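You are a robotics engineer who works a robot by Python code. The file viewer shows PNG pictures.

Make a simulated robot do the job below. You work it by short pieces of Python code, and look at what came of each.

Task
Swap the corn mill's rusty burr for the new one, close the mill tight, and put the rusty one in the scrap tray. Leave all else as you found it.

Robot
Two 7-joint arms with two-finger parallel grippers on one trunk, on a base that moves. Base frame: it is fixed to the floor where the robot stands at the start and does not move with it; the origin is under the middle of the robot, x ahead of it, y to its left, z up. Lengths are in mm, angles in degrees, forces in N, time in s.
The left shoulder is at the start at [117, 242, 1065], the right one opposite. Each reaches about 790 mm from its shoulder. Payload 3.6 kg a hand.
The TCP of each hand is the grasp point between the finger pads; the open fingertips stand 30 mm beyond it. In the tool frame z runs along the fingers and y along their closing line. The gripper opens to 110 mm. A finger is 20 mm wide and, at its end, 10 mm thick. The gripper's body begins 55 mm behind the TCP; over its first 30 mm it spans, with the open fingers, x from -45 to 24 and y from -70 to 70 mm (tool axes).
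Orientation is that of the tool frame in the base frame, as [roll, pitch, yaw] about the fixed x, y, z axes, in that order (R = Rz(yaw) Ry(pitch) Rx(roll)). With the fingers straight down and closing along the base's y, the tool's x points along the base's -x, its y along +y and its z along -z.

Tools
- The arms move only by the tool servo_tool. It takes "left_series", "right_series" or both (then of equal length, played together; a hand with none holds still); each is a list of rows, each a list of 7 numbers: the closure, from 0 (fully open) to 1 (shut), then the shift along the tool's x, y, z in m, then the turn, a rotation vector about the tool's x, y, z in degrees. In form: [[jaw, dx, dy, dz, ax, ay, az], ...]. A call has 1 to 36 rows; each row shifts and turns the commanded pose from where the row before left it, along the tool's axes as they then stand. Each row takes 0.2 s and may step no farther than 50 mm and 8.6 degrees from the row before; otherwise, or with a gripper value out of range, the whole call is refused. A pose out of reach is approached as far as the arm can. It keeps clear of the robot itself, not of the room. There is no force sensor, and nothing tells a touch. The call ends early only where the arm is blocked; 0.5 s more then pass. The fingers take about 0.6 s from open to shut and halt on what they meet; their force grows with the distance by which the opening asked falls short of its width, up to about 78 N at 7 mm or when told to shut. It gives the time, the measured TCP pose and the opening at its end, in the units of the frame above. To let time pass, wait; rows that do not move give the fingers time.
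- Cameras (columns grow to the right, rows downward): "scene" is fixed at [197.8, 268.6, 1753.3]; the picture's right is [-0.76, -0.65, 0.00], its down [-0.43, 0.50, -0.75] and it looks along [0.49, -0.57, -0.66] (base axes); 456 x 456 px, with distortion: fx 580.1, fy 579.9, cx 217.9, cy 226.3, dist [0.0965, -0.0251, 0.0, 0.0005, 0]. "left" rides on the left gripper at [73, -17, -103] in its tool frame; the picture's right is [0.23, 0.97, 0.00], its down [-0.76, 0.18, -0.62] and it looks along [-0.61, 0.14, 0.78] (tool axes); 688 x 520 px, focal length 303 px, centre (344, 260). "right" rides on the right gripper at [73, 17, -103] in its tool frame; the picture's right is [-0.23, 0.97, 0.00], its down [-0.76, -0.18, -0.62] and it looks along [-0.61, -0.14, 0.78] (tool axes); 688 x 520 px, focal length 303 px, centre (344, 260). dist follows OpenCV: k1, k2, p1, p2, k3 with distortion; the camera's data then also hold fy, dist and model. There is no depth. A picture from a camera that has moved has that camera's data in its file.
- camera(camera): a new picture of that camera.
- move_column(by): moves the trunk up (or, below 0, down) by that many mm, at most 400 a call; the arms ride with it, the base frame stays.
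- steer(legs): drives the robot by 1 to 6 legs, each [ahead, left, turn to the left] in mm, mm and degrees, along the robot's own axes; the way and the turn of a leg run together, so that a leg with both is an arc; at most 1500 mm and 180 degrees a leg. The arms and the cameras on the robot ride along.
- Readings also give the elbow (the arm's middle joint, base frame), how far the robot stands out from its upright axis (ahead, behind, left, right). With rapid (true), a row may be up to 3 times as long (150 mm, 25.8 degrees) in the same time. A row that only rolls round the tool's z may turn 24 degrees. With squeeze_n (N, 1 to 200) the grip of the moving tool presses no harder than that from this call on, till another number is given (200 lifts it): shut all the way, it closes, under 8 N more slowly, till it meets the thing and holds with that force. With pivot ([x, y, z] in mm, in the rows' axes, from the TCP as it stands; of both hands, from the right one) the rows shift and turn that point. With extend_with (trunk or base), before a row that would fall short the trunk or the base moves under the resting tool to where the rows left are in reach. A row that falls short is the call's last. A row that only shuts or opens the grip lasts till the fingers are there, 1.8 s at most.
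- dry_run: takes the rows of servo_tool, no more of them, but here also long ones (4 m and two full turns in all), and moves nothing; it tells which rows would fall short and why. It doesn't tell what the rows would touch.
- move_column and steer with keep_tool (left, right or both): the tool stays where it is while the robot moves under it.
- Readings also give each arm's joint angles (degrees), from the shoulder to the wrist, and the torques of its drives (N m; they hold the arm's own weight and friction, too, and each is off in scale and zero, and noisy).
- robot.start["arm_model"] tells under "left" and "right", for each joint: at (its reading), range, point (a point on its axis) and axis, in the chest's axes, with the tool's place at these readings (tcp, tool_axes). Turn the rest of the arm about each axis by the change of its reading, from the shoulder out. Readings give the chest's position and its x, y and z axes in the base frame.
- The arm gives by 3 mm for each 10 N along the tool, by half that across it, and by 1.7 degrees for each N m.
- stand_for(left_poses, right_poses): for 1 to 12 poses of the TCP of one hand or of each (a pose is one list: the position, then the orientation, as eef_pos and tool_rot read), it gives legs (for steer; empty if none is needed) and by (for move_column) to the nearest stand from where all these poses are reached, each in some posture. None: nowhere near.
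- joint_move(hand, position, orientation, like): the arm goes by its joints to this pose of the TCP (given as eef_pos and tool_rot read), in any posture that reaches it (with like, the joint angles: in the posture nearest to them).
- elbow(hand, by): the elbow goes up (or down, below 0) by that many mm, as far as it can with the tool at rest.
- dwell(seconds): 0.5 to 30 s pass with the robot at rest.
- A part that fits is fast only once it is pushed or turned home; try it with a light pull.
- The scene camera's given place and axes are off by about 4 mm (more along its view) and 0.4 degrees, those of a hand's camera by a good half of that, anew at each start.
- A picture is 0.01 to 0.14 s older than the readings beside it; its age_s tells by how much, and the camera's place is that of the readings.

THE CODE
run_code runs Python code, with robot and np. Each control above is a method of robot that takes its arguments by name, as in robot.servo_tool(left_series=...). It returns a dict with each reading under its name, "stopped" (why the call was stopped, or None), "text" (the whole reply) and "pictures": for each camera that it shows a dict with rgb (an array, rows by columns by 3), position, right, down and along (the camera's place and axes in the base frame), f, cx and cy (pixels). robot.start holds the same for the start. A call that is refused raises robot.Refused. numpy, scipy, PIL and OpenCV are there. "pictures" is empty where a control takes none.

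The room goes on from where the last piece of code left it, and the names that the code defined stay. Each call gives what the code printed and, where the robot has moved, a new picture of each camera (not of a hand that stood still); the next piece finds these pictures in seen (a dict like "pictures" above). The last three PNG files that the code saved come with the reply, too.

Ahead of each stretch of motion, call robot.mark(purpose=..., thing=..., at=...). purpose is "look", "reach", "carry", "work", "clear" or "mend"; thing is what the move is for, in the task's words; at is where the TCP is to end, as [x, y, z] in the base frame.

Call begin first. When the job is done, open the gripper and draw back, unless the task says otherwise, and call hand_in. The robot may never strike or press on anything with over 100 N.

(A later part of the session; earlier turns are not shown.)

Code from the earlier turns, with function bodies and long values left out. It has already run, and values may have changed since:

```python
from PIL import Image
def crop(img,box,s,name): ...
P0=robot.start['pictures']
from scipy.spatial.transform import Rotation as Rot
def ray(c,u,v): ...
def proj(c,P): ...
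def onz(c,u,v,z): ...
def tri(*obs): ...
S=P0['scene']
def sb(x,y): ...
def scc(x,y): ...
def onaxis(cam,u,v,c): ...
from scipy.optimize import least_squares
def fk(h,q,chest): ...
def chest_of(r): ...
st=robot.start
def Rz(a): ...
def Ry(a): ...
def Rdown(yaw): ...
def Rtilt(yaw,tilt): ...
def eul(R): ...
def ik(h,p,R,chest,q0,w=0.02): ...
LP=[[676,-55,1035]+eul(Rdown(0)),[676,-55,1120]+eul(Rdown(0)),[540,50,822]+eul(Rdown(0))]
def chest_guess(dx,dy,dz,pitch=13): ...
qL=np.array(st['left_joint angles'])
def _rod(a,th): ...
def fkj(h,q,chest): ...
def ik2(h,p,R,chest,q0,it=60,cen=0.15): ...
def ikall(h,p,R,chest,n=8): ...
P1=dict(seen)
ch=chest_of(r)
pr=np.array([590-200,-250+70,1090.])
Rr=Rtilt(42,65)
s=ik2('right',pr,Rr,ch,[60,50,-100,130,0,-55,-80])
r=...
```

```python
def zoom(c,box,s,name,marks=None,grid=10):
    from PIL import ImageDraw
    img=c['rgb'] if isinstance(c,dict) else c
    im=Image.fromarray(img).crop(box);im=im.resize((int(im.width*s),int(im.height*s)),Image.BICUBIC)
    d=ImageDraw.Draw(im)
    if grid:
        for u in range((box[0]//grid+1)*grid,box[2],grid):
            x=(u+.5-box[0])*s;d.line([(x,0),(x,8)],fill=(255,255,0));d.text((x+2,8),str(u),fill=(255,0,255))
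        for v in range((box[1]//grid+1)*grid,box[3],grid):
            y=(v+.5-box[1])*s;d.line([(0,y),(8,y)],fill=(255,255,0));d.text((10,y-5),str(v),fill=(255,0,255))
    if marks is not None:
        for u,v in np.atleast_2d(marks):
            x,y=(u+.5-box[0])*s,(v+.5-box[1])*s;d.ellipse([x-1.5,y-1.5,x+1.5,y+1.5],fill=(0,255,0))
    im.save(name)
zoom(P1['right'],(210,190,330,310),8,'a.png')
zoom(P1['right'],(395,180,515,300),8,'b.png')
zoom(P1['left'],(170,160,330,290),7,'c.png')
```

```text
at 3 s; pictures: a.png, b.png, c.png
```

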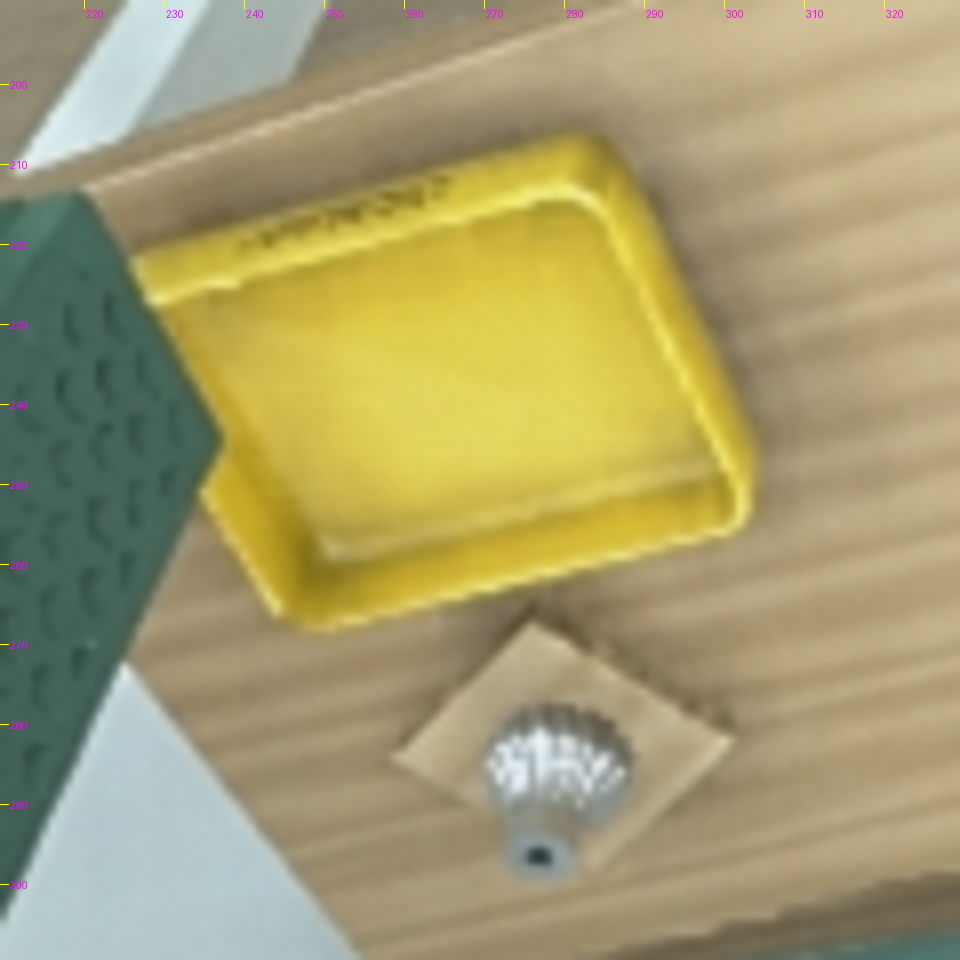

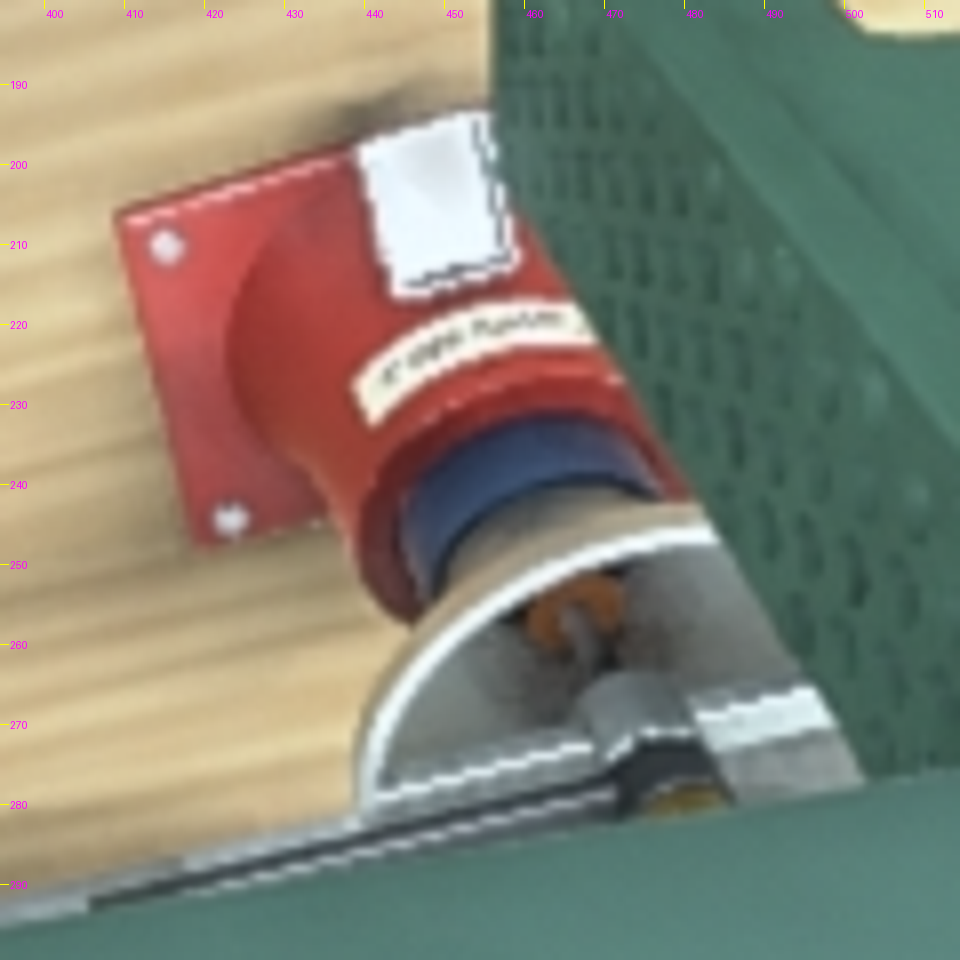

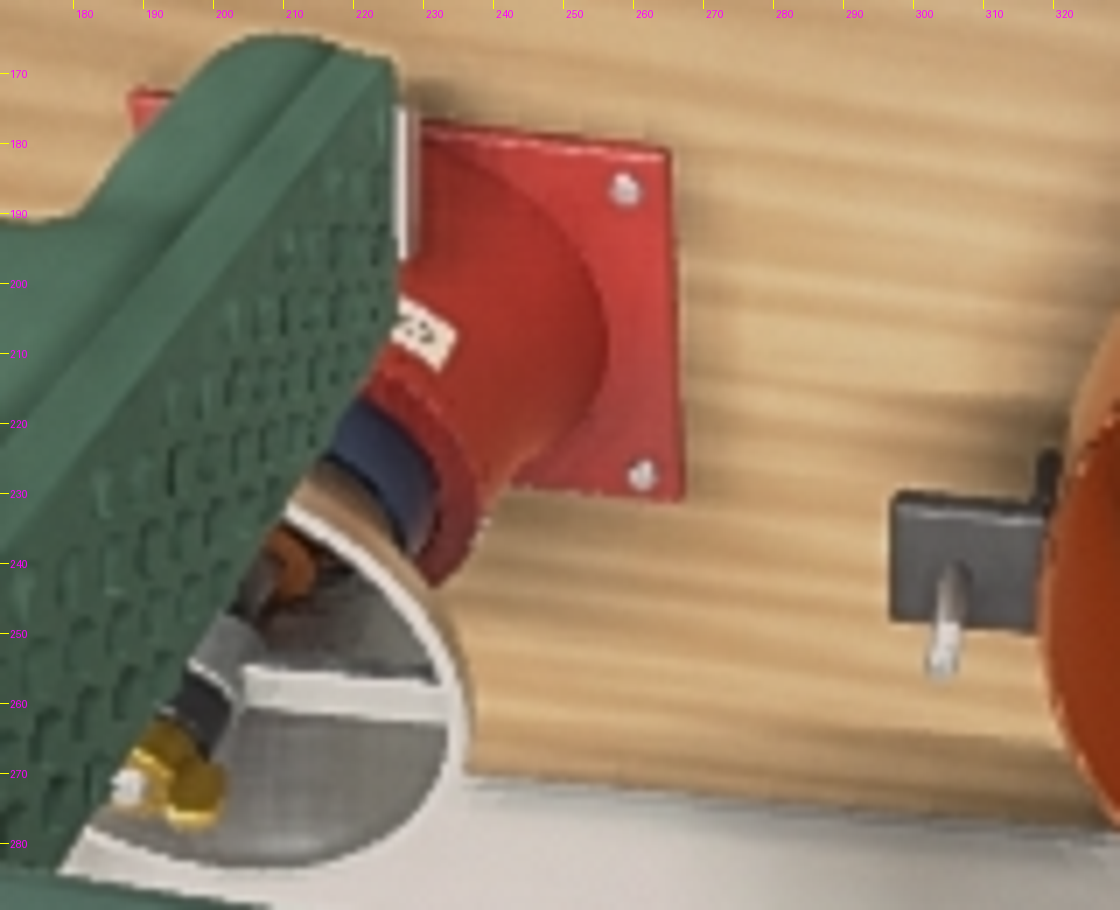

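```python
def zp(box,s,x,y): return (box[0]+x/s-.5,box[1]+y/s-.5)
a=lambda x,y:zp((210,190),8,x,y);b=lambda x,y:zp((395,180),8,x,y);cc=lambda x,y:zp((170,160),7,x,y)
print('screw RF',tri((P1['right'],*b(167,246)),(P0['right'],437.9,272.3)),tri((P1['right'],*b(167,246)),(P0['right'],437.9,272.3),(S,176.5,407.5)))
print('screw LF',tri((P1['left'],*cc(625,189)),(P0['left'],140+313/3.5-.5,180+228/3.5-.5)))
print('screw LB',tri((P1['left'],*cc(643,473)),(P0['left'],235.5,290.6)))
print('corner RF',tri((P1['left'],*cc(128,93)),(P1['right'],*b(113,218))),tri((P1['left'],*cc(128,93)),(P1['right'],*b(113,218)),(S,*sb(753,829))))
print('shaft top',tri((P1['left'],*cc(127,787)),(S,*sb(369,455))))
print('new top',tri((P1['right'],*a(539,856)),(S,*scc(262,178))))
print('pad',tri((P1['right'],*a(535,622)),(S,*scc(358,350))),tri((P1['right'],*a(735,740)),(S,*scc(148,336))),tri((P1['right'],*a(391,757)),(S,*scc(366,204))))
print('pin',tri((P1['left'],*cc(941,668)),(P0['right'],180+1208/2.5,180+373/2.5)))
```

```text
screw RF (array([ 616.89, -134.93,  822.14]), array([0.06, 0.06])) (array([ 639.36, -129.06,  791.94]), array([3.77, 4.28, 2.21]))
screw LF (array([612.34,  -5.51, 816.51]), array([0.87, 0.87]))
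screw LB (array([707.6 ,   4.9 , 815.28]), array([0.55, 0.55]))
corner RF (array([ 619.15, -146.2 ,  803.22]), array([2.31, 2.31])) (array([ 626.92, -144.8 ,  789.63]), array([7.36, 2.09, 6.84]))
shaft top (array([ 672.15,  -59.46, 1022.34]), array([6.03, 6.03]))
new top (array([ 793.78, -513.73,  820.85]), array([2.75, 2.75]))
pad (array([ 735.29, -502.22,  772.22]), array([1.77, 1.77])) (array([ 800.77, -453.83,  773.32]), array([1.56, 1.56])) (array([ 788.94, -578.05,  762.71]), array([2.76, 2.76]))
pin (array([652.44, 105.15, 953.76]), array([0.82, 0.82]))
at 3 s; pictures: none, as the robot has not moved
```

```python
pr=np.array([615-170,-245+80,1105.]);Rr=Rtilt(52,62)
s=ik2('right',pr,Rr,ch,[60,50,-100,130,0,-55,-80]);print(s)
if s[1]<1:
    robot.mark(purpose="reach",thing="corn mill",at=[615,-245,1105])
    r=robot.joint_move(hand='right',position=list(pr),orientation=eul(Rr),like=list(s[0]));print(r['text'])
    if r['stopped'] is None:
        r=robot.steer(legs=[[170,-80,0]]);print(r['text'])
```

```text
(array([ 102.64,   69.59, -114.94,  130.38,   52.33,  -18.02, -139.27]), np.float64(5.823335797052019e-13), np.float64(13.616114781292794), array([ 184.24, -526.48, 1273.79]))
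t: 7.3
left_eef_pos: [393.7, 117.8, 1274.1]
left_tool_rot: [-179.7, 0.0, -180.0]
left_gripper_width: 110.2
left_joint angles: [139.0, 30.2, -109.0, 104.5, 160.7, -104.7, 99.7]
left_joint torques: [12.2, -0.81, 5.34, -3.54, -0.02, 0.04, -0.04]
left_elbow: [261.6, 372.5, 1461.4]
right_eef_pos: [445.5, -164.7, 1104.7]
right_tool_rot: [-179.9, -62.1, 52.2]
right_gripper_width: 110.1
right_joint angles: [101.9, 69.7, -114.9, 129.9, 52.7, -17.2, -140.6]
right_joint torques: [9.67, -1.2, 6.89, 1.13, -0.13, 0.51, 0.03]
right_elbow: [182.9, -522.3, 1277.0]
trunk travel left (down, up): [-384.0, 379.0]
robot x, y, heading: [2.8, -0.9, -0.0]
stands out: [515.0, 270.0, 443.0, 595.0]
chest position: [28.8, 0.1, 1272.9]
chest axes: [[0.9967, 0.0, -0.0817], [0.0, 1.0, 0.0001], [0.0817, -0.0001, 0.9967]]
t: 10.2
left_eef_pos: [564.3, 36.1, 1273.7]
left_tool_rot: [-179.7, 0.0, 179.9]
left_gripper_width: 110.2
left_joint angles: [139.0, 30.2, -109.0, 104.5, 160.7, -104.7, 99.7]
left_joint torques: [12.09, -0.65, 5.46, -3.39, -0.01, 0.04, -0.03]
left_elbow: [428.2, 293.8, 1462.2]
right_eef_pos: [613.8, -244.8, 1104.9]
right_tool_rot: [-179.9, -62.1, 52.1]
right_gripper_width: 110.1
right_joint angles: [101.9, 69.7, -114.9, 129.9, 52.7, -17.2, -140.6]
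right_joint torques: [9.9, -0.71, 6.75, 0.97, -0.04, 0.57, 0.0]
right_elbow: [349.0, -604.4, 1278.5]
trunk travel left (down, up): [-386.0, 377.0]
robot x, y, heading: [167.3, -80.9, -0.3]
stands out: [516.0, 325.0, 443.0, 595.0]
chest position: [199.6, -81.4, 1272.0]
chest axes: [[0.9966, -0.0017, -0.0819], [0.0018, 1.0, 0.0], [0.0819, -0.0001, 0.9966]]
at 10 s; pictures: scene, right, left
```

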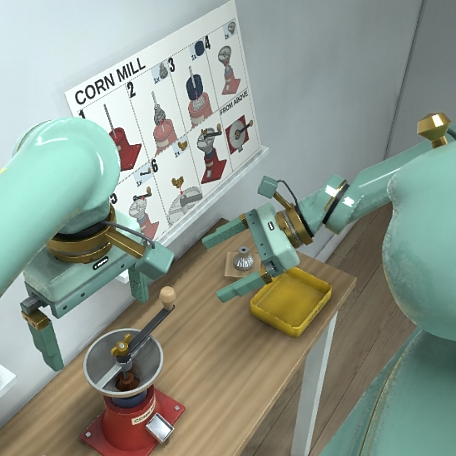

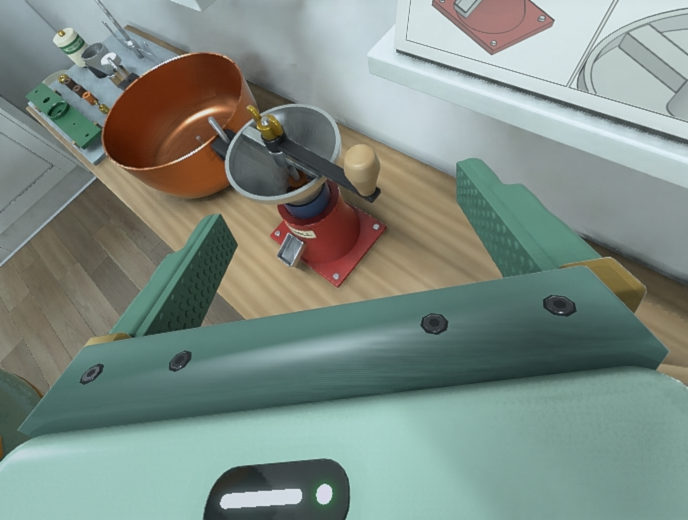

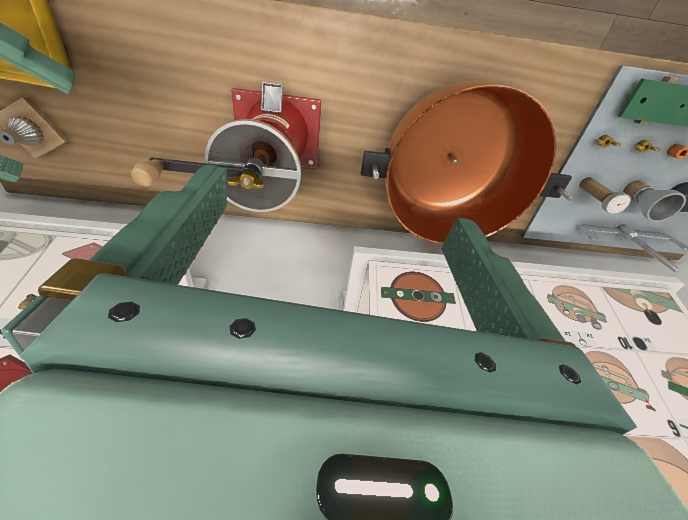

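```python
P2=dict(seen)
zoom(P2['right'],(215,90,405,300),5.5,'a.png')
zoom(P2['left'],(195,70,335,220),7,'b.png')
zoom(P2['scene'],(70,270,200,456),6,'c.png')
```

```text
at 10 s; pictures: a.png, b.png, c.png
```

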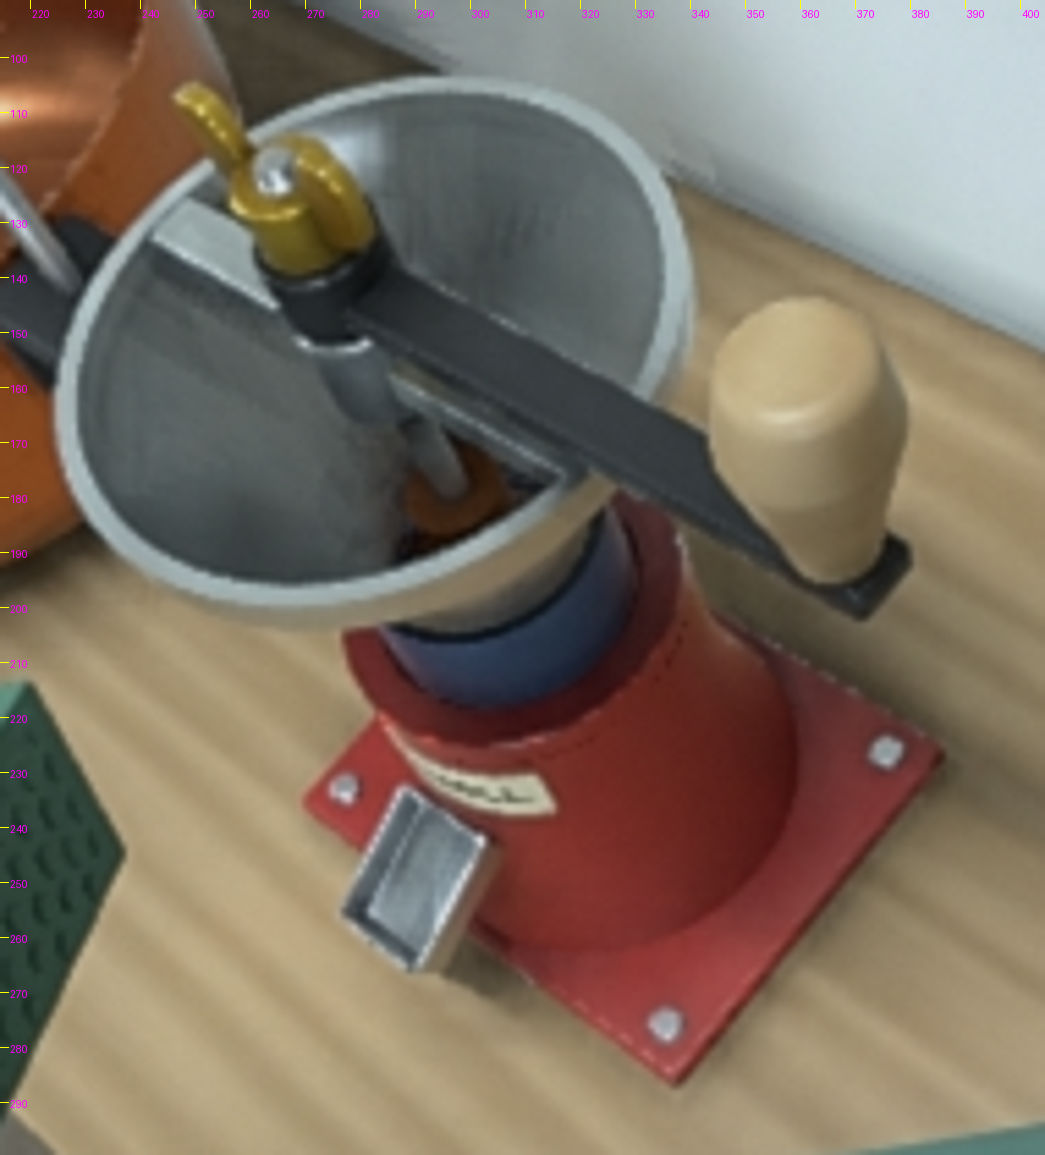

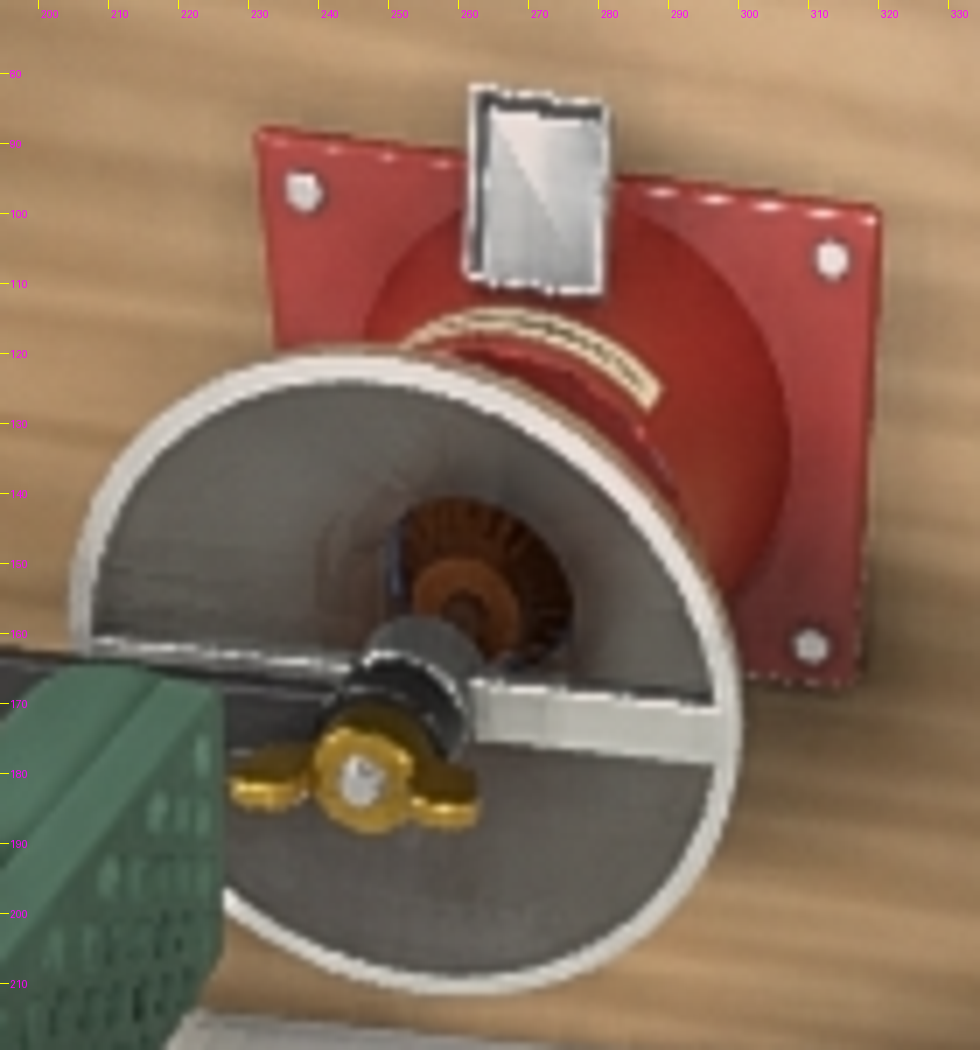

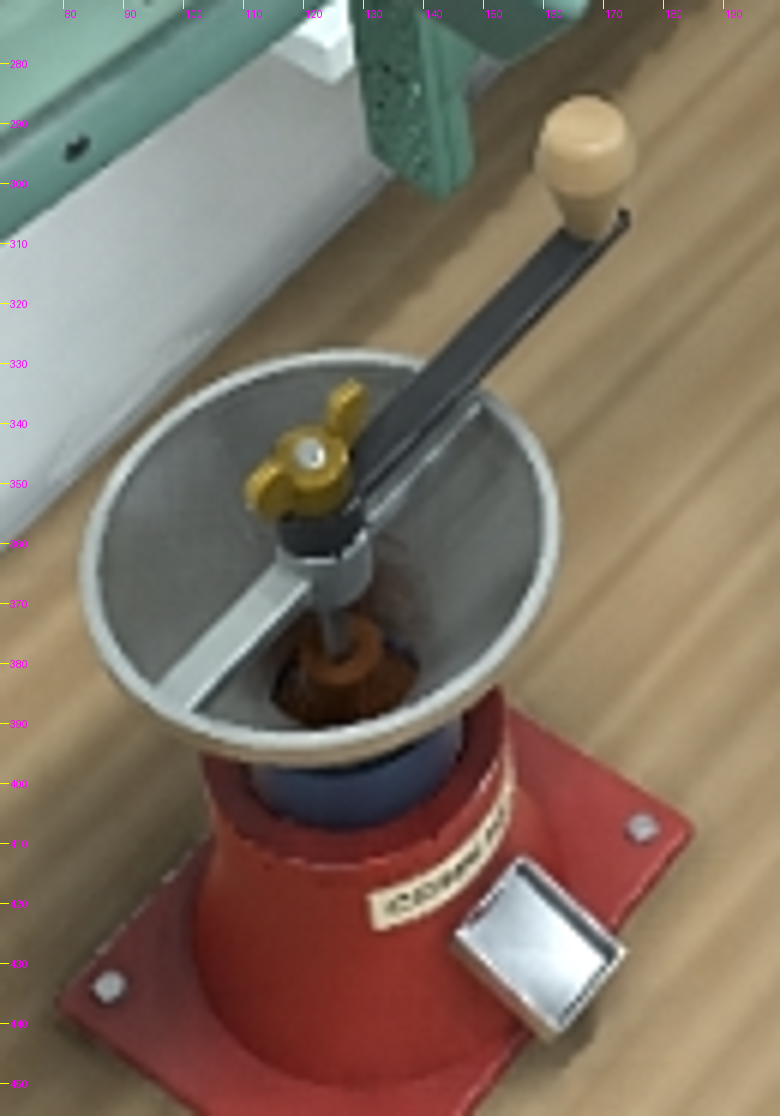

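```python
ar=lambda x,y:zp((215,90),5.5,x,y);bl=lambda x,y:zp((195,70),7,x,y);cs=lambda x,y:zp((70,270),6,x,y)
PIC={'S':('scene',S),'r0':('right',P0['right']),'l0':('left',P0['left']),'r1':('right',P1['right']),'l1':('left',P1['left']),'r2':('right',P2['right']),'l2':('left',P2['left'])}
OBS=[('RF','S',cs(643,828)),('LB','S',cs(109,987)),('RF','r0',(437.9,272.3)),('LF','l0',(228.9,244.6)),('LB','l0',(235.5,290.6)),
('RF','r1',b(167,246)),('RB','r1',b(231,519)),('LF','l1',cc(625,189)),('LB','l1',cc(643,473)),
('LF','r2',ar(344,789)),('RF','r2',ar(666,1024)),('RB','r2',ar(886,752)),('top','r2',ar(276,174)),('knob','r2',ar(795,362)),
('RF','l2',bl(303,190)),('LF','l2',bl(831,258)),('LB','l2',bl(812,647)),('top','l2',bl(362,781)),('top','S',cs(309,453)),('top','l1',cc(127,787)),('knob','S',cs(588,130)),
('new','r1',a(539,856)),('new','S',scc(262,178)),('pad1','r1',a(535,622)),('pad1','S',scc(358,350)),('pad2','r1',a(735,740)),('pad2','S',scc(148,336)),
('sp1','S',cs(520,861)),('sp1','r2',ar(492,838)),('sp1','l2',bl(469,281)),('sp2','S',cs(456,936)),('sp2','r2',ar(403,788)),('sp2','l2',bl(603,293)),
('sp3','S',cs(622,953)),('sp3','r2',ar(413,968)),('sp3','l2',bl(473,88))]
zoom(P2['left'],(0,85,180,215),6,'a.png')
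zoom(P2['right'],(350,0,490,100),7,'b.png')
zoom(P2['scene'],(190,200,300,320),8,'c.png')
def tool_cam(h):
    c=P0[h];p=np.array(st[h+'_eef_pos']);R=Rot.from_euler('xyz',st[h+'_tool_rot'],degrees=True).as_matrix()
    return dict(position=R.T@(c['position']-p),right=R.T@c['right'],down=R.T@c['down'],along=R.T@c['along'],f=c['f'],cx=c['cx'],cy=c['cy'])
for h in('left','right'):
    print(tool_cam(h));print(proj(tool_cam(h),[[10,55,30],[-10,55,30],[10,-55,30],[-10,-55,30],[0,0,0],[0,0,30]]))
```

```text
{'position': array([  73.43,  -16.69, -103.73]), 'right': array([0.23, 0.97, 0.  ]), 'down': array([-0.76,  0.18, -0.62]), 'along': array([-0.61,  0.14,  0.78]), 'f': 302.9, 'cx': 344.0, 'cy': 260.0}
[[454.   215.95]
 [437.59 247.08]
 [230.71 167.81]
 [230.71 206.05]
 [343.38 246.33]
 [343.57 211.05]]
{'position': array([  74.15,   17.07, -103.63]), 'right': array([-0.23,  0.97, -0.  ]), 'down': array([-0.76, -0.18, -0.62]), 'along': array([-0.61, -0.14,  0.78]), 'f': 302.9, 'cx': 344.0, 'cy': 260.0}
[[456.64 170.03]
 [456.67 208.02]
 [234.02 217.53]
 [250.34 248.5 ]
 [344.19 248.25]
 [344.13 212.83]]
at 10 s; pictures: a.png, b.png, c.png
```

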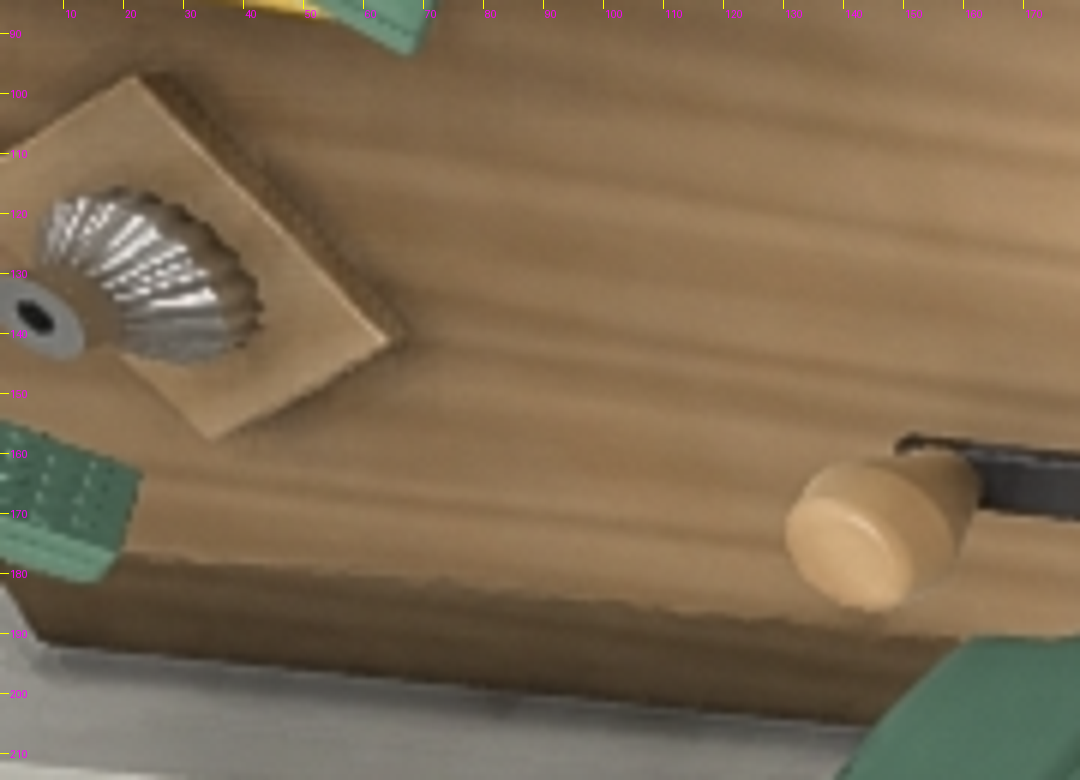

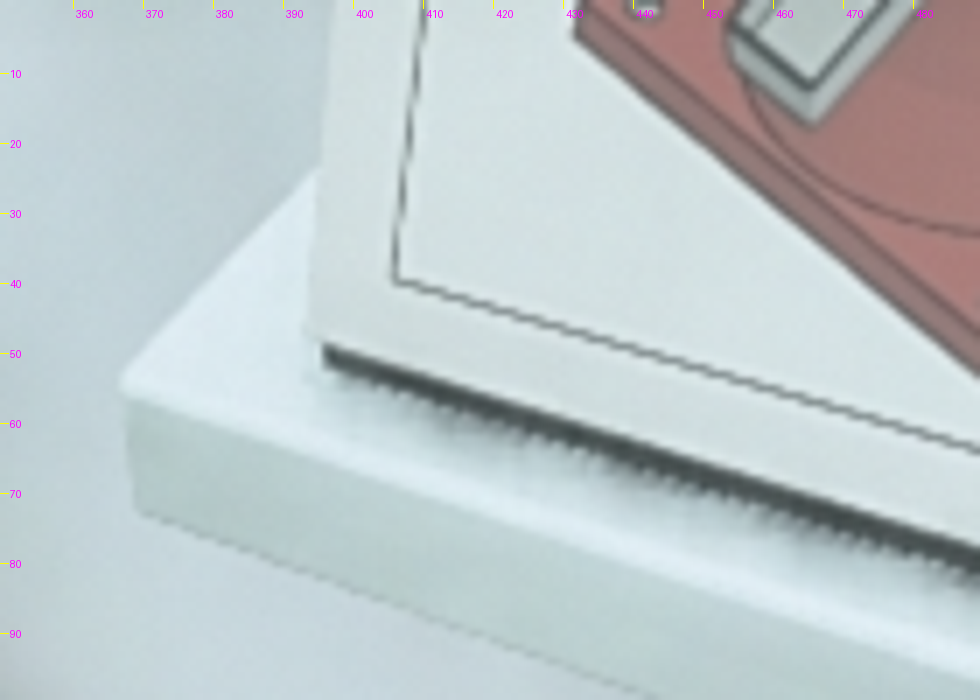

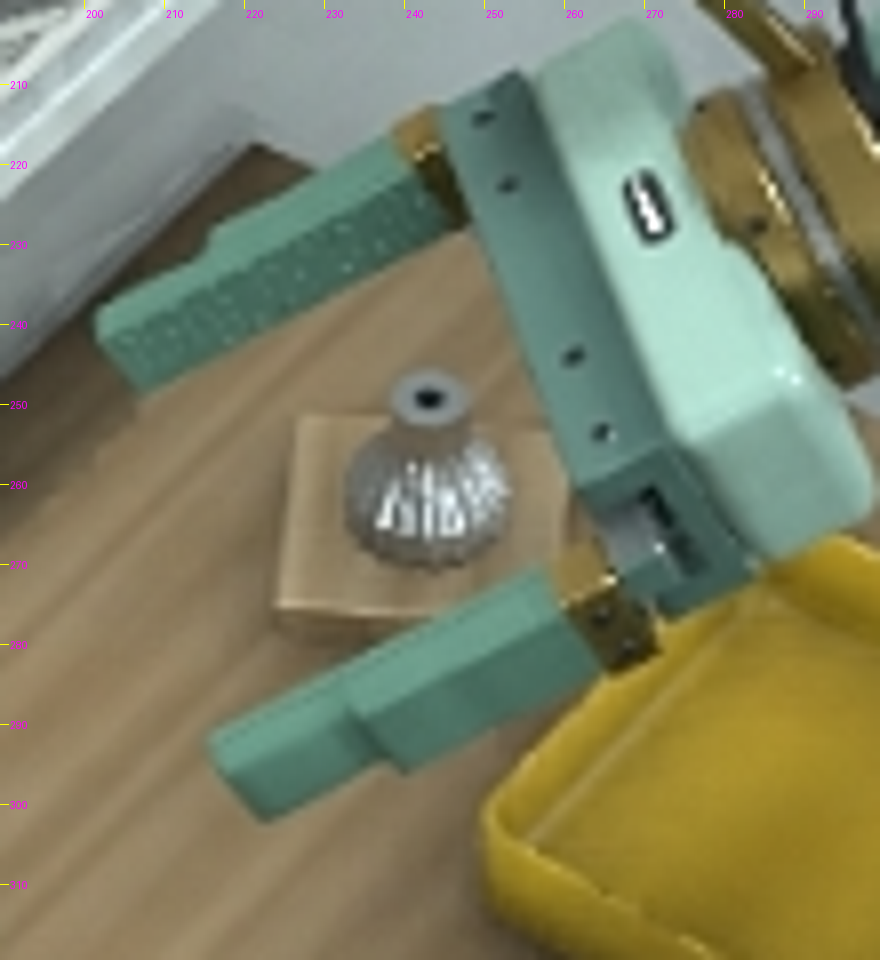

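```python
al=lambda x,y:zp((0,85),6,x,y);br=lambda x,y:zp((350,0),7,x,y)
OBS+=[('new','l2',al(36,318)),('pad1','l2',al(133,76)),('pad2','l2',al(390,341)),('pad3','l2',al(209,440)),('pad3','S',scc(163,192)),('knob','l2',al(858,562)),
('tabB','l2',al(40,641)),('tabB','S',zp((190,200),8,258,146)),
('shelf','r2',br(120,388)),('shelf','S',zp((50,190),9,675,795)),('sheet','r2',br(395,281)),('sheet','S',zp((50,190),9,742,630))]
ERR={k:np.zeros(6) for k in('scene','left','right')}
def corr(k,c,e=None,pe=None):
    e=ERR[k] if e is None else e
    if pe is not None: e=e+pe
    B=np.array([c['right'],c['down'],c['along']]).T
    U,_,V=np.linalg.svd(B);B=U@V
    B2=B@Rot.from_rotvec(np.radians(e[3:])).as_matrix()
    d=dict(c);d['position']=np.array(c['position'])+B@e[:3];d['right'],d['down'],d['along']=B2.T;return d
def bundle(extra=None,verbose=True,pn=(0.5,0.08)):
    names=sorted({o[0] for o in OBS});pk=[k for k in PIC if PIC[k][0]!='scene']
    X0=[tri(*[(PIC[p][1],*uv) for n,p,uv in OBS if n==nm])[0] if sum(o[0]==nm for o in OBS)>1 else np.array([676,-55,900.]) for nm in names]
    cams=['scene','left','right']
    def un(x):
        E=dict(zip(cams,x[:18].reshape(3,6)));PE=dict(zip(pk,x[18:18+6*len(pk)].reshape(-1,6)))
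        return E,PE,dict(zip(names,x[18+6*len(pk):].reshape(-1,3)))
    def f(x):
        E,PE,X=un(x);C={p:corr(k,c,E[k],PE.get(p)) for p,(k,c) in PIC.items()}
        res=[(proj(C[p],X[n])-uv)/0.4 for n,p,uv in OBS]
        res+=[E['scene']/[4,4,7,.4,.4,.4],E['left']/[2.3,2.3,4,.25,.25,.25],E['right']/[2.3,2.3,4,.25,.25,.25]]
        res+=[PE[p]/np.repeat(pn,3) for p in pk]
        res.append(np.array([X[n][2]-X['RF'][2] for n in('LF','LB','RB')])/.2)
        res.append(((X['RF']+X['LB']+X['LF']+X['RB'])/4-X['top'])[:2]/.3)
        res.append(np.array([X[n][2]-X['pad1'][2] for n in('pad2','pad3')])/.3)
        if extra: res.append(extra(E,X))
        return np.concatenate(res)
    s=least_squares(f,np.r_[np.zeros(18+6*len(pk)),np.ravel(X0)],loss='soft_l1',f_scale=2)
    E,PE,X=un(s.x);rr=s.fun[:2*len(OBS)].reshape(-1,2)*.4
    if verbose:
        print('rms',np.sqrt((rr**2).mean()),[(o[0],o[1],e.round(1)) for o,e in zip(OBS,rr) if np.abs(e).max()>1])
        for k in E: print(k,E[k])
        for k in X: print(k,X[k].round(1))
    ERR.update(E);return X,PE
X,PE=bundle()
```

```text
rms 0.21081123752263986 []
scene [ 0.03 -4.86  3.28  0.15  0.39 -0.25]
left [-0.32 -0.38 -1.16 -0.08  0.11  0.02]
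right [ 1.99  1.32  1.61 -0.18  0.14  0.07]
LB [709.3   5.2 814.6]
LF [613.7  -5.5 814.6]
RB [ 723.2 -119.8  814.6]
RF [ 627.7 -130.6  814.6]
knob [ 682.2 -175.8 1045.8]
new [ 765.3 -491.6  862. ]
pad1 [ 709.5 -480.2  817.1]
pad2 [ 772.4 -434.8  817.1]
pad3 [ 818.3 -499.3  817.1]
sheet [ 746.7 -163.8 1085.3]
shelf [ 736.3 -135.8 1072.2]
sp1 [627.1 -81.5 860.3]
sp2 [622.  -52.7 862.2]
sp3 [590.9 -85.2 847.9]
tabB [ 918.3 -598.1  801.5]
top [ 668.4  -62.6 1027.9]
at 10 s; pictures: none, as the robot has not moved
```

```python
AXIS=X['top'][:2].copy()
def CC(p): return corr(PIC[p][0],PIC[p][1],None,PE.get(p))
def circ(z,rad,c=None,n=40):
    c=AXIS if c is None else c;t=np.linspace(0,2*np.pi,n,endpoint=False)
    return np.stack([c[0]+rad*np.cos(t),c[1]+rad*np.sin(t),np.full(n,z)],1)
def fitcirc(c,pts,z0=950,r0=20,cen=None):
    cen=AXIS if cen is None else cen
    f=lambda x:[np.linalg.norm(onz(c,*p,x[0])[:2]-cen)-x[1] for p in pts]
    s=least_squares(f,[z0,r0]);return s.x,np.abs(s.fun).max()
c=CC('r2')
print('hopper rim outer',fitcirc(c,[ar(*p) for p in[(56,420),(200,592),(300,606),(470,555),(600,470),(690,280),(620,125),(480,77),(300,115),(110,270)]],985,60))
print('base top outer',fitcirc(c,[ar(*p) for p in[(345,650),(390,722),(480,745),(580,715),(665,630),(675,530)]],890,40))
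print('base top inner',fitcirc(c,[ar(*p) for p in[(385,640),(430,695),(490,711),(560,690),(625,620),(636,550)]],890,30))
print('ring top',fitcirc(c,[ar(*p) for p in[(392,630),(450,644),(520,633),(580,590),(608,520)]],915,30))
print('burr top',fitcirc(c,[ar(*p) for p in[(408,500),(440,535),(480,528),(506,490),(490,452)]],935,11))
zoom(c,(235,95,315,195),11,'a.png',grid=5)
zoom(CC('l2'),(220,135,285,200),14,'b.png',grid=5)
for z in range(930,1040,10): print(z,(proj(c,[*AXIS,z])+.5-[235,95])*11)
```

```text
hopper rim outer (array([991.95,  61.51]), np.float64(1.5339400302368276))
base top outer (array([905.26,  41.28]), np.float64(0.6051581398436596))
base top inner (array([903.89,  31.26]), np.float64(0.534708131606358))
ring top (array([926.63,  29.43]), np.float64(1.220015599425107))
burr top (array([941.25,  11.36]), np.float64(1.0643648028862067))
930 [721.89 995.63]
940 [691.1  939.63]
950 [658.71 880.73]
960 [624.59 818.68]
970 [588.61 753.24]
980 [550.6  684.12]
990 [510.39 611.  ]
1000 [467.78 533.51]
1010 [422.55 451.27]
1020 [374.46 363.8 ]
1030 [323.21 270.61]
at 10 s; pictures: a.png, b.png
```

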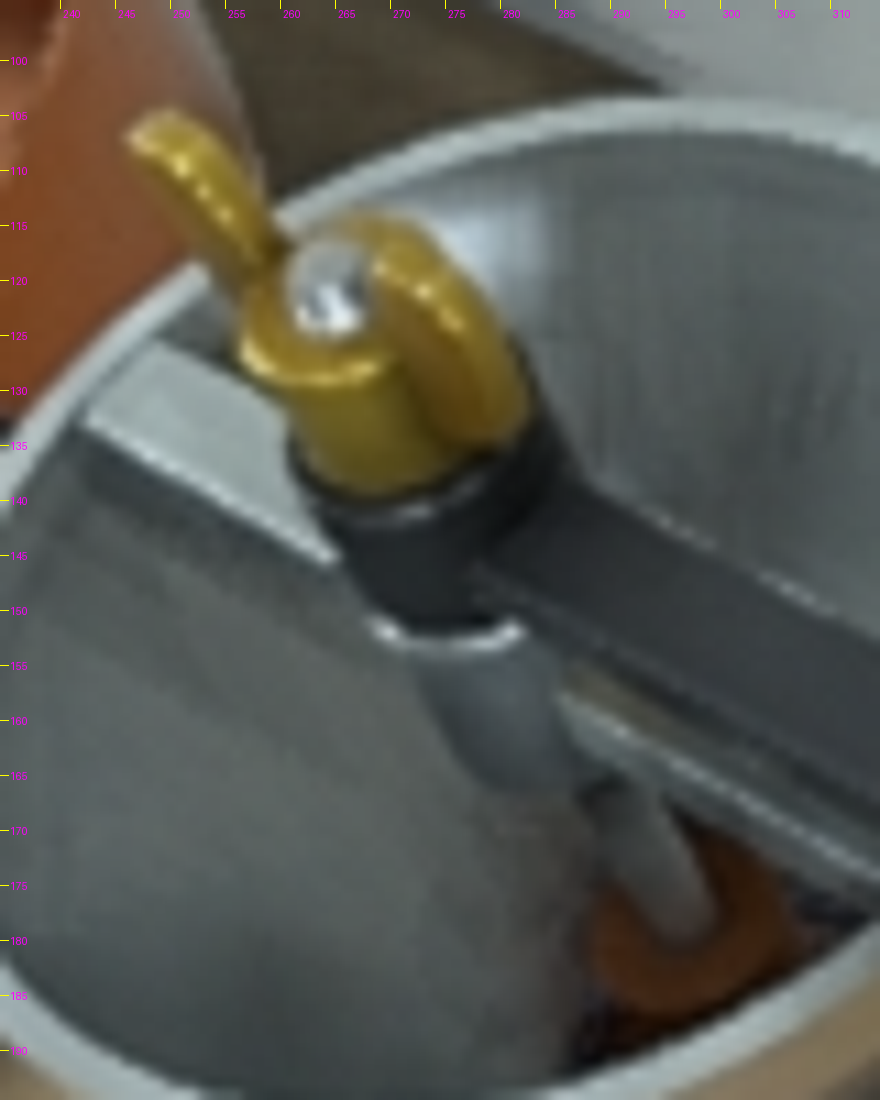

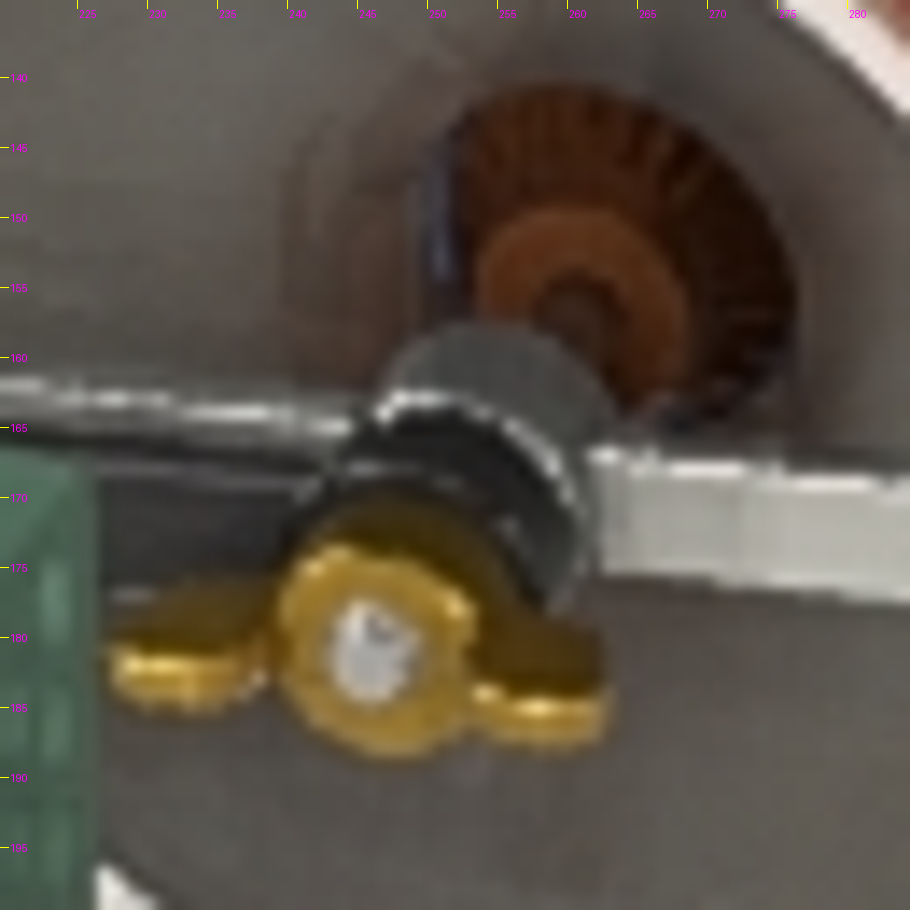

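```python
r11=lambda x,y:zp((235,95),11,x,y);l14=lambda x,y:zp((220,135),14,x,y)
def fitc2(views,z0=950,r0=20,cen=None):
    cen=AXIS if cen is None else cen
    f=lambda x:[np.linalg.norm(onz(c,*p,x[0])[:2]-cen)-x[1] for c,pts in views for p in pts]
    s=least_squares(f,[z0,r0]);return s.x.round(1),np.abs(s.fun).max().round(1)
cr,cl=CC('r2'),CC('l2')
def two(n,rp,lp,z): print(n,fitc2([(cr,[r11(*p) for p in rp]),(cl,[l14(*p) for p in lp])],z,10))
two('nut top',[(240,345),(270,377),(320,386),(375,370)],[(278,610),(330,545),(410,560),(472,612),(400,757),(320,722)],1025)
two('nut bot',[(315,470),(370,497),(430,485)],[(390,500),(450,510),(500,555)],1010)
two('crank top',[(300,478),(345,510),(410,510),(470,480)],[(380,468),(450,475),(510,525)],1010)
two('crank bot',[(380,615),(440,634),(500,625)],[(400,413),(470,415),(540,460),(575,520)],995)
two('hub top',[(375,632),(440,648),(520,635)],[(385,405),(440,397),(515,425),(560,475)],995)
two('hub bot',[(470,775),(520,797),(570,785)],[(420,340),(480,320),(560,345),(615,410)],975)
two('burr top',[(590,950),(620,1000),(680,1013),(750,990),(787,920)],[(475,280),(510,215),(570,205),(650,250),(692,340)],940)
w1=tri((cr,*r11(160,122)),(cl,*l14(548,722)));w2=tri((cr,*r11(372,228)),(cl,*l14(170,680)));print(w1,w2)
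print(onz(cl,*l14(108,660),1028),onz(cl,*l14(610,720),1028))
print('bridge',onz(cl,*l14(610,455),991),onz(cl,*l14(610,572),991),onz(cl,*l14(900,480),991),onz(cl,*l14(900,603),991))
print('arm',[onz(cr,*ar(*p),1002) for p in[(400,262),(700,430),(348,312),(865,610),(912,552)]])
```

```text
nut top (array([1026.8,    9.4]), np.float64(0.7))
nut bot (array([1014. ,    8.9]), np.float64(0.4))
crank top (array([1014.1,   11.3]), np.float64(0.9))
crank bot (array([999.5,  11.3]), np.float64(0.4))
hub top (array([998.2,  11.9]), np.float64(0.4))
hub bot (array([978.5,  11.8]), np.float64(0.4))
burr top (array([941.6,  10.9]), np.float64(1.1))
(array([ 667.11,  -45.64, 1036.93]), array([0.51, 0.51])) (array([ 668.69,  -76.5 , 1040.58]), array([0.56, 0.56]))
[ 674.02  -85.33 1028.  ] [ 669.74  -41.98 1028.  ]
bridge [661.77 -50.15 991.  ] [673.42 -49.41 991.  ] [658.01 -23.3  991.  ] [670.25 -22.01 991.  ]
arm [array([ 678.93,  -68.01, 1002.  ]), array([ 686.07, -140.25, 1002.  ]), array([ 665.5 ,  -68.76, 1002.  ]), array([ 677.88, -185.57, 1002.  ]), array([ 689.92, -184.05, 1002.  ])]
at 10 s; pictures: none, as the robot has not moved
```

```python
def pose(r,h): return np.array(r[h+'_eef_pos'],float),Rot.from_euler('xyz',r[h+'_tool_rot'],degrees=True).as_matrix()
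def jaw(w): return float(np.clip(1-w/110,0,1))
def RR(h,v): return Rdown(v[3]) if h=='left' else Rtilt(v[3],v[4])
def path(h,way,vmax=32,amax=8.2,rnd=25,n=None,acc=2.5):
    # way: list of [x,y,z,yaw,tilt,jaw]; rounded polyline, eased at both ends
    W=np.array(way,float);D=np.diff(W,axis=0)
    L=np.maximum(np.maximum(np.linalg.norm(D[:,:3],axis=1)/vmax,np.hypot(D[:,3],D[:,4])/amax),1e-3)
    s=np.r_[0,np.cumsum(L)];T=s[-1]
    def at(t): return np.array([np.interp(t,s,W[:,i]) for i in range(6)])
    w=rnd/vmax
    def sm(t):
        ww=min(w,t,T-t);return np.mean([at(t+u) for u in np.linspace(-ww,ww,15)],0)
    N=n or int(np.ceil(T+acc));k=(np.arange(N)+.5)
    ra=max(N-T,1e-6) if n is None else acc
    v=np.minimum(1,np.minimum(k,N-k)/ra);u=np.cumsum(v)/v.sum()*T
    return [sm(t) for t in u]
def torows(h,p,R,pts,w0=None):
    rows=[];N=len(pts)
    if w0 is not None:
        dp=p-np.array(w0[:3]);dr=Rot.from_matrix(R@RR(h,w0).T).as_rotvec()
    for i,v in enumerate(pts):
        p2=np.array(v[:3]);R2=RR(h,v)
        if w0 is not None:
            k=max(0,1-(i+1)/min(N,6));p2=p2+k*dp;R2=Rot.from_rotvec(k*dr).as_matrix()@R2
        rows.append([float(np.clip(v[5],0,1)),*(R.T@(p2-p)/1000),*np.degrees(Rot.from_matrix(R.T@R2).as_rotvec())]);p,R=p2,R2
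    return [[float(x) for x in q] for q in rows]
def brief(r,hs=('left','right')):
    print('t',r['t'],'stopped',r['stopped'])
    for h in hs: print(h,r[h+'_eef_pos'],r[h+'_tool_rot'],'w',r[h+'_gripper_width'],'\n   q',r[h+'_joint angles'],'tq',r[h+'_joint torques'])
CUR={'left':[564.3,36.1,1273.7,0,0,0],'right':[613.8,-244.8,1104.9,52.1,62,0]}
def plan(h,way,**kw):
    p,R=pose(r,h);w0=CUR[h];pts=path(h,[w0]+way,**kw);return torows(h,p,R,pts,w0)
rows=plan('left',[[610,-10,1215,-130,0,jaw(70)],[*AXIS,1105,-255,0,jaw(44)]],amax=8.4,vmax=12)
print(len(rows),np.abs(np.array(rows)[:,4:]).max())
print(robot.dry_run(left_series=rows)['text'])
print(robot.dry_run(left_series=rows+[[.6,0,0,.058,0,0,0],[.6,0,0,0,0,0,-160],[.6,0,0,0,0,0,-155]][:36-len(rows)])['text'])
ch=chest_of(r)
for yw in(-255,-90,60): print(ik2('left',np.array([*AXIS,1046]),Rdown(yw),ch,np.r_[110,15,-105,85,130,-90,yw+95]))
```

```text
33 8.38666666666674
every row is in reach
every row is in reach
(array([  86.16,   10.92,  -83.91,   78.2 ,  118.09, -113.24, -151.07]), np.float64(2.7375931152983427e-13), np.float64(20.927687039192165), array([ 528.17,  190.44, 1227.41]))
(array([ 101.59,    9.49, -106.85,   78.22,  127.06,  -90.86,    3.5 ]), np.float64(1.4814312160597846e-13), np.float64(32.494646471053116), array([ 530.37,  183.75, 1299.75]))
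(array([ 107.23,    7.31, -115.53,   78.21,  131.93,  -82.87,  148.75]), np.float64(7.571513076835246e-14), np.float64(23.246887528620732), array([ 527.33,  173.43, 1326.29]))
at 10 s; pictures: scene
```

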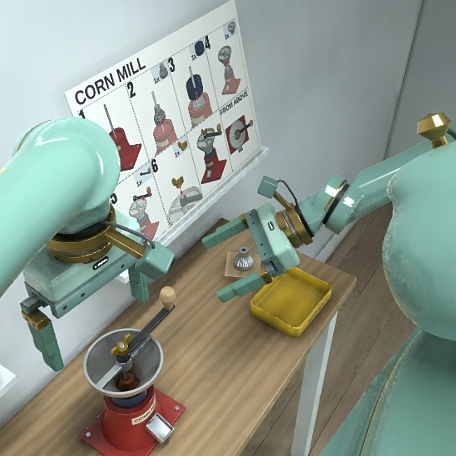

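```python
HIST=[]
def run(h,rows,**kw):
    global r
    for i in range(0,len(rows),36):
        r=robot.servo_tool(**{h+'_series':rows[i:i+36]},**kw)
        if r['stopped']: break
    HIST.append(r);return r
def go(h,way,show=True,kw={},**k):
    rows=plan(h,way,**k);run(h,rows,**kw);CUR[h]=list(way[-1])
    if show: brief(r,(h,))
    return r
robot.mark(purpose="reach",thing="wing nut",at=[*AXIS,1046])
go('left',[[610,-10,1215,-135,0,jaw(70)],[*AXIS,1085,-263.7,0,jaw(44)]],amax=8.4,vmax=12,acc=2)
print(r['text'],r['pictures'].keys())
```

```text
t 17.2 stopped None
left [667.5, -61.2, 1085.7] [179.7, 0.1, -83.6] w 44.1 
   q [76.0, 6.3, -60.9, 78.5, 122.4, -144.5, -143.4] tq [16.19, -1.92, 5.79, 2.88, -0.1, -0.02, 0.02]
t: 17.2
left_eef_pos: [667.5, -61.2, 1085.7]
left_tool_rot: [179.7, 0.1, -83.6]
left_gripper_width: 44.1
left_joint angles: [76.0, 6.3, -60.9, 78.5, 122.4, -144.5, -143.4]
left_joint torques: [16.19, -1.92, 5.79, 2.88, -0.1, -0.02, 0.02]
left_elbow: [517.1, 172.8, 1182.8]
right_eef_pos: [613.4, -245.0, 1105.0]
right_tool_rot: [-179.9, -62.1, 52.1]
right_gripper_width: 110.1
right_joint angles: [102.1, 69.7, -115.0, 130.0, 52.9, -17.3, -140.7]
right_joint torques: [9.78, -0.94, 6.7, 0.96, -0.08, 0.61, -0.03]
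right_elbow: [349.0, -604.4, 1278.5]
left joints allow a turn about the tool's z of: [40.0, -360.0]
trunk travel left (down, up): [-386.0, 377.0]
robot x, y, heading: [167.1, -80.9, -0.3]
stands out: [558.0, 325.0, 323.0, 595.0]
chest position: [199.4, -81.6, 1271.5]
chest axes: [[0.9966, -0.0017, -0.0821], [0.0018, 1.0, 0.0002], [0.0821, -0.0003, 0.9966]] dict_keys([])
at 17 s; pictures: scene, left
```

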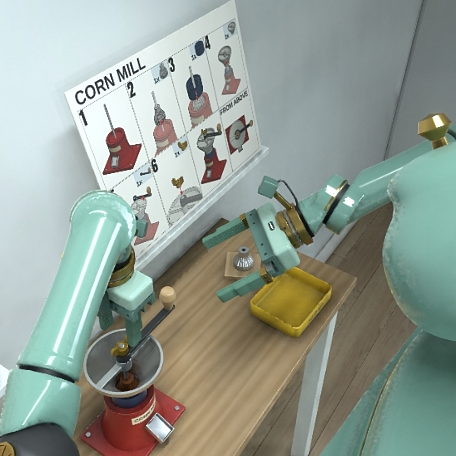

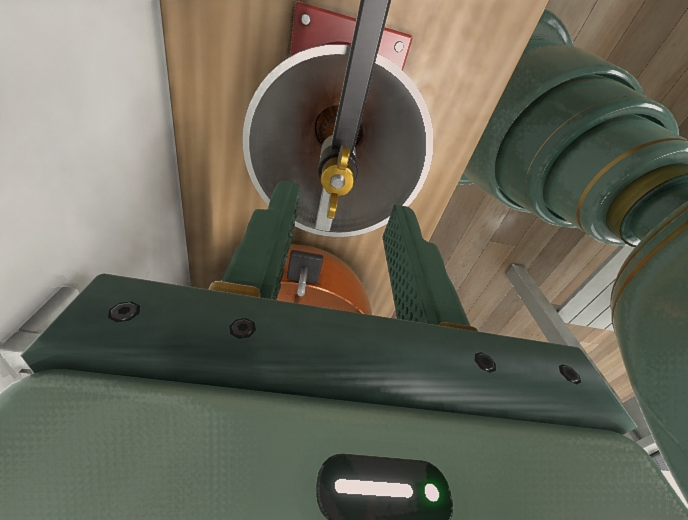

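```python
def cam(n):
    return robot.camera(camera=n)['pictures'][n]
P3=dict(seen);P3['right']=cam('right')
zoom(P3['left'],(270,130,420,260),7,'a.png')
zoom(P3['left'],(285,0,425,70),7,'b.png')
zoom(P3['right'],(180,0,340,160),6,'c.png')
print(proj(corr('left',P3['left']),[X['top'],X['RF'],X['RB']]))
```

```text
[[341.83 185.15]
 [402.29  47.16]
 [308.27  19.5 ]]
at 17 s; pictures: a.png, b.png, c.png
```

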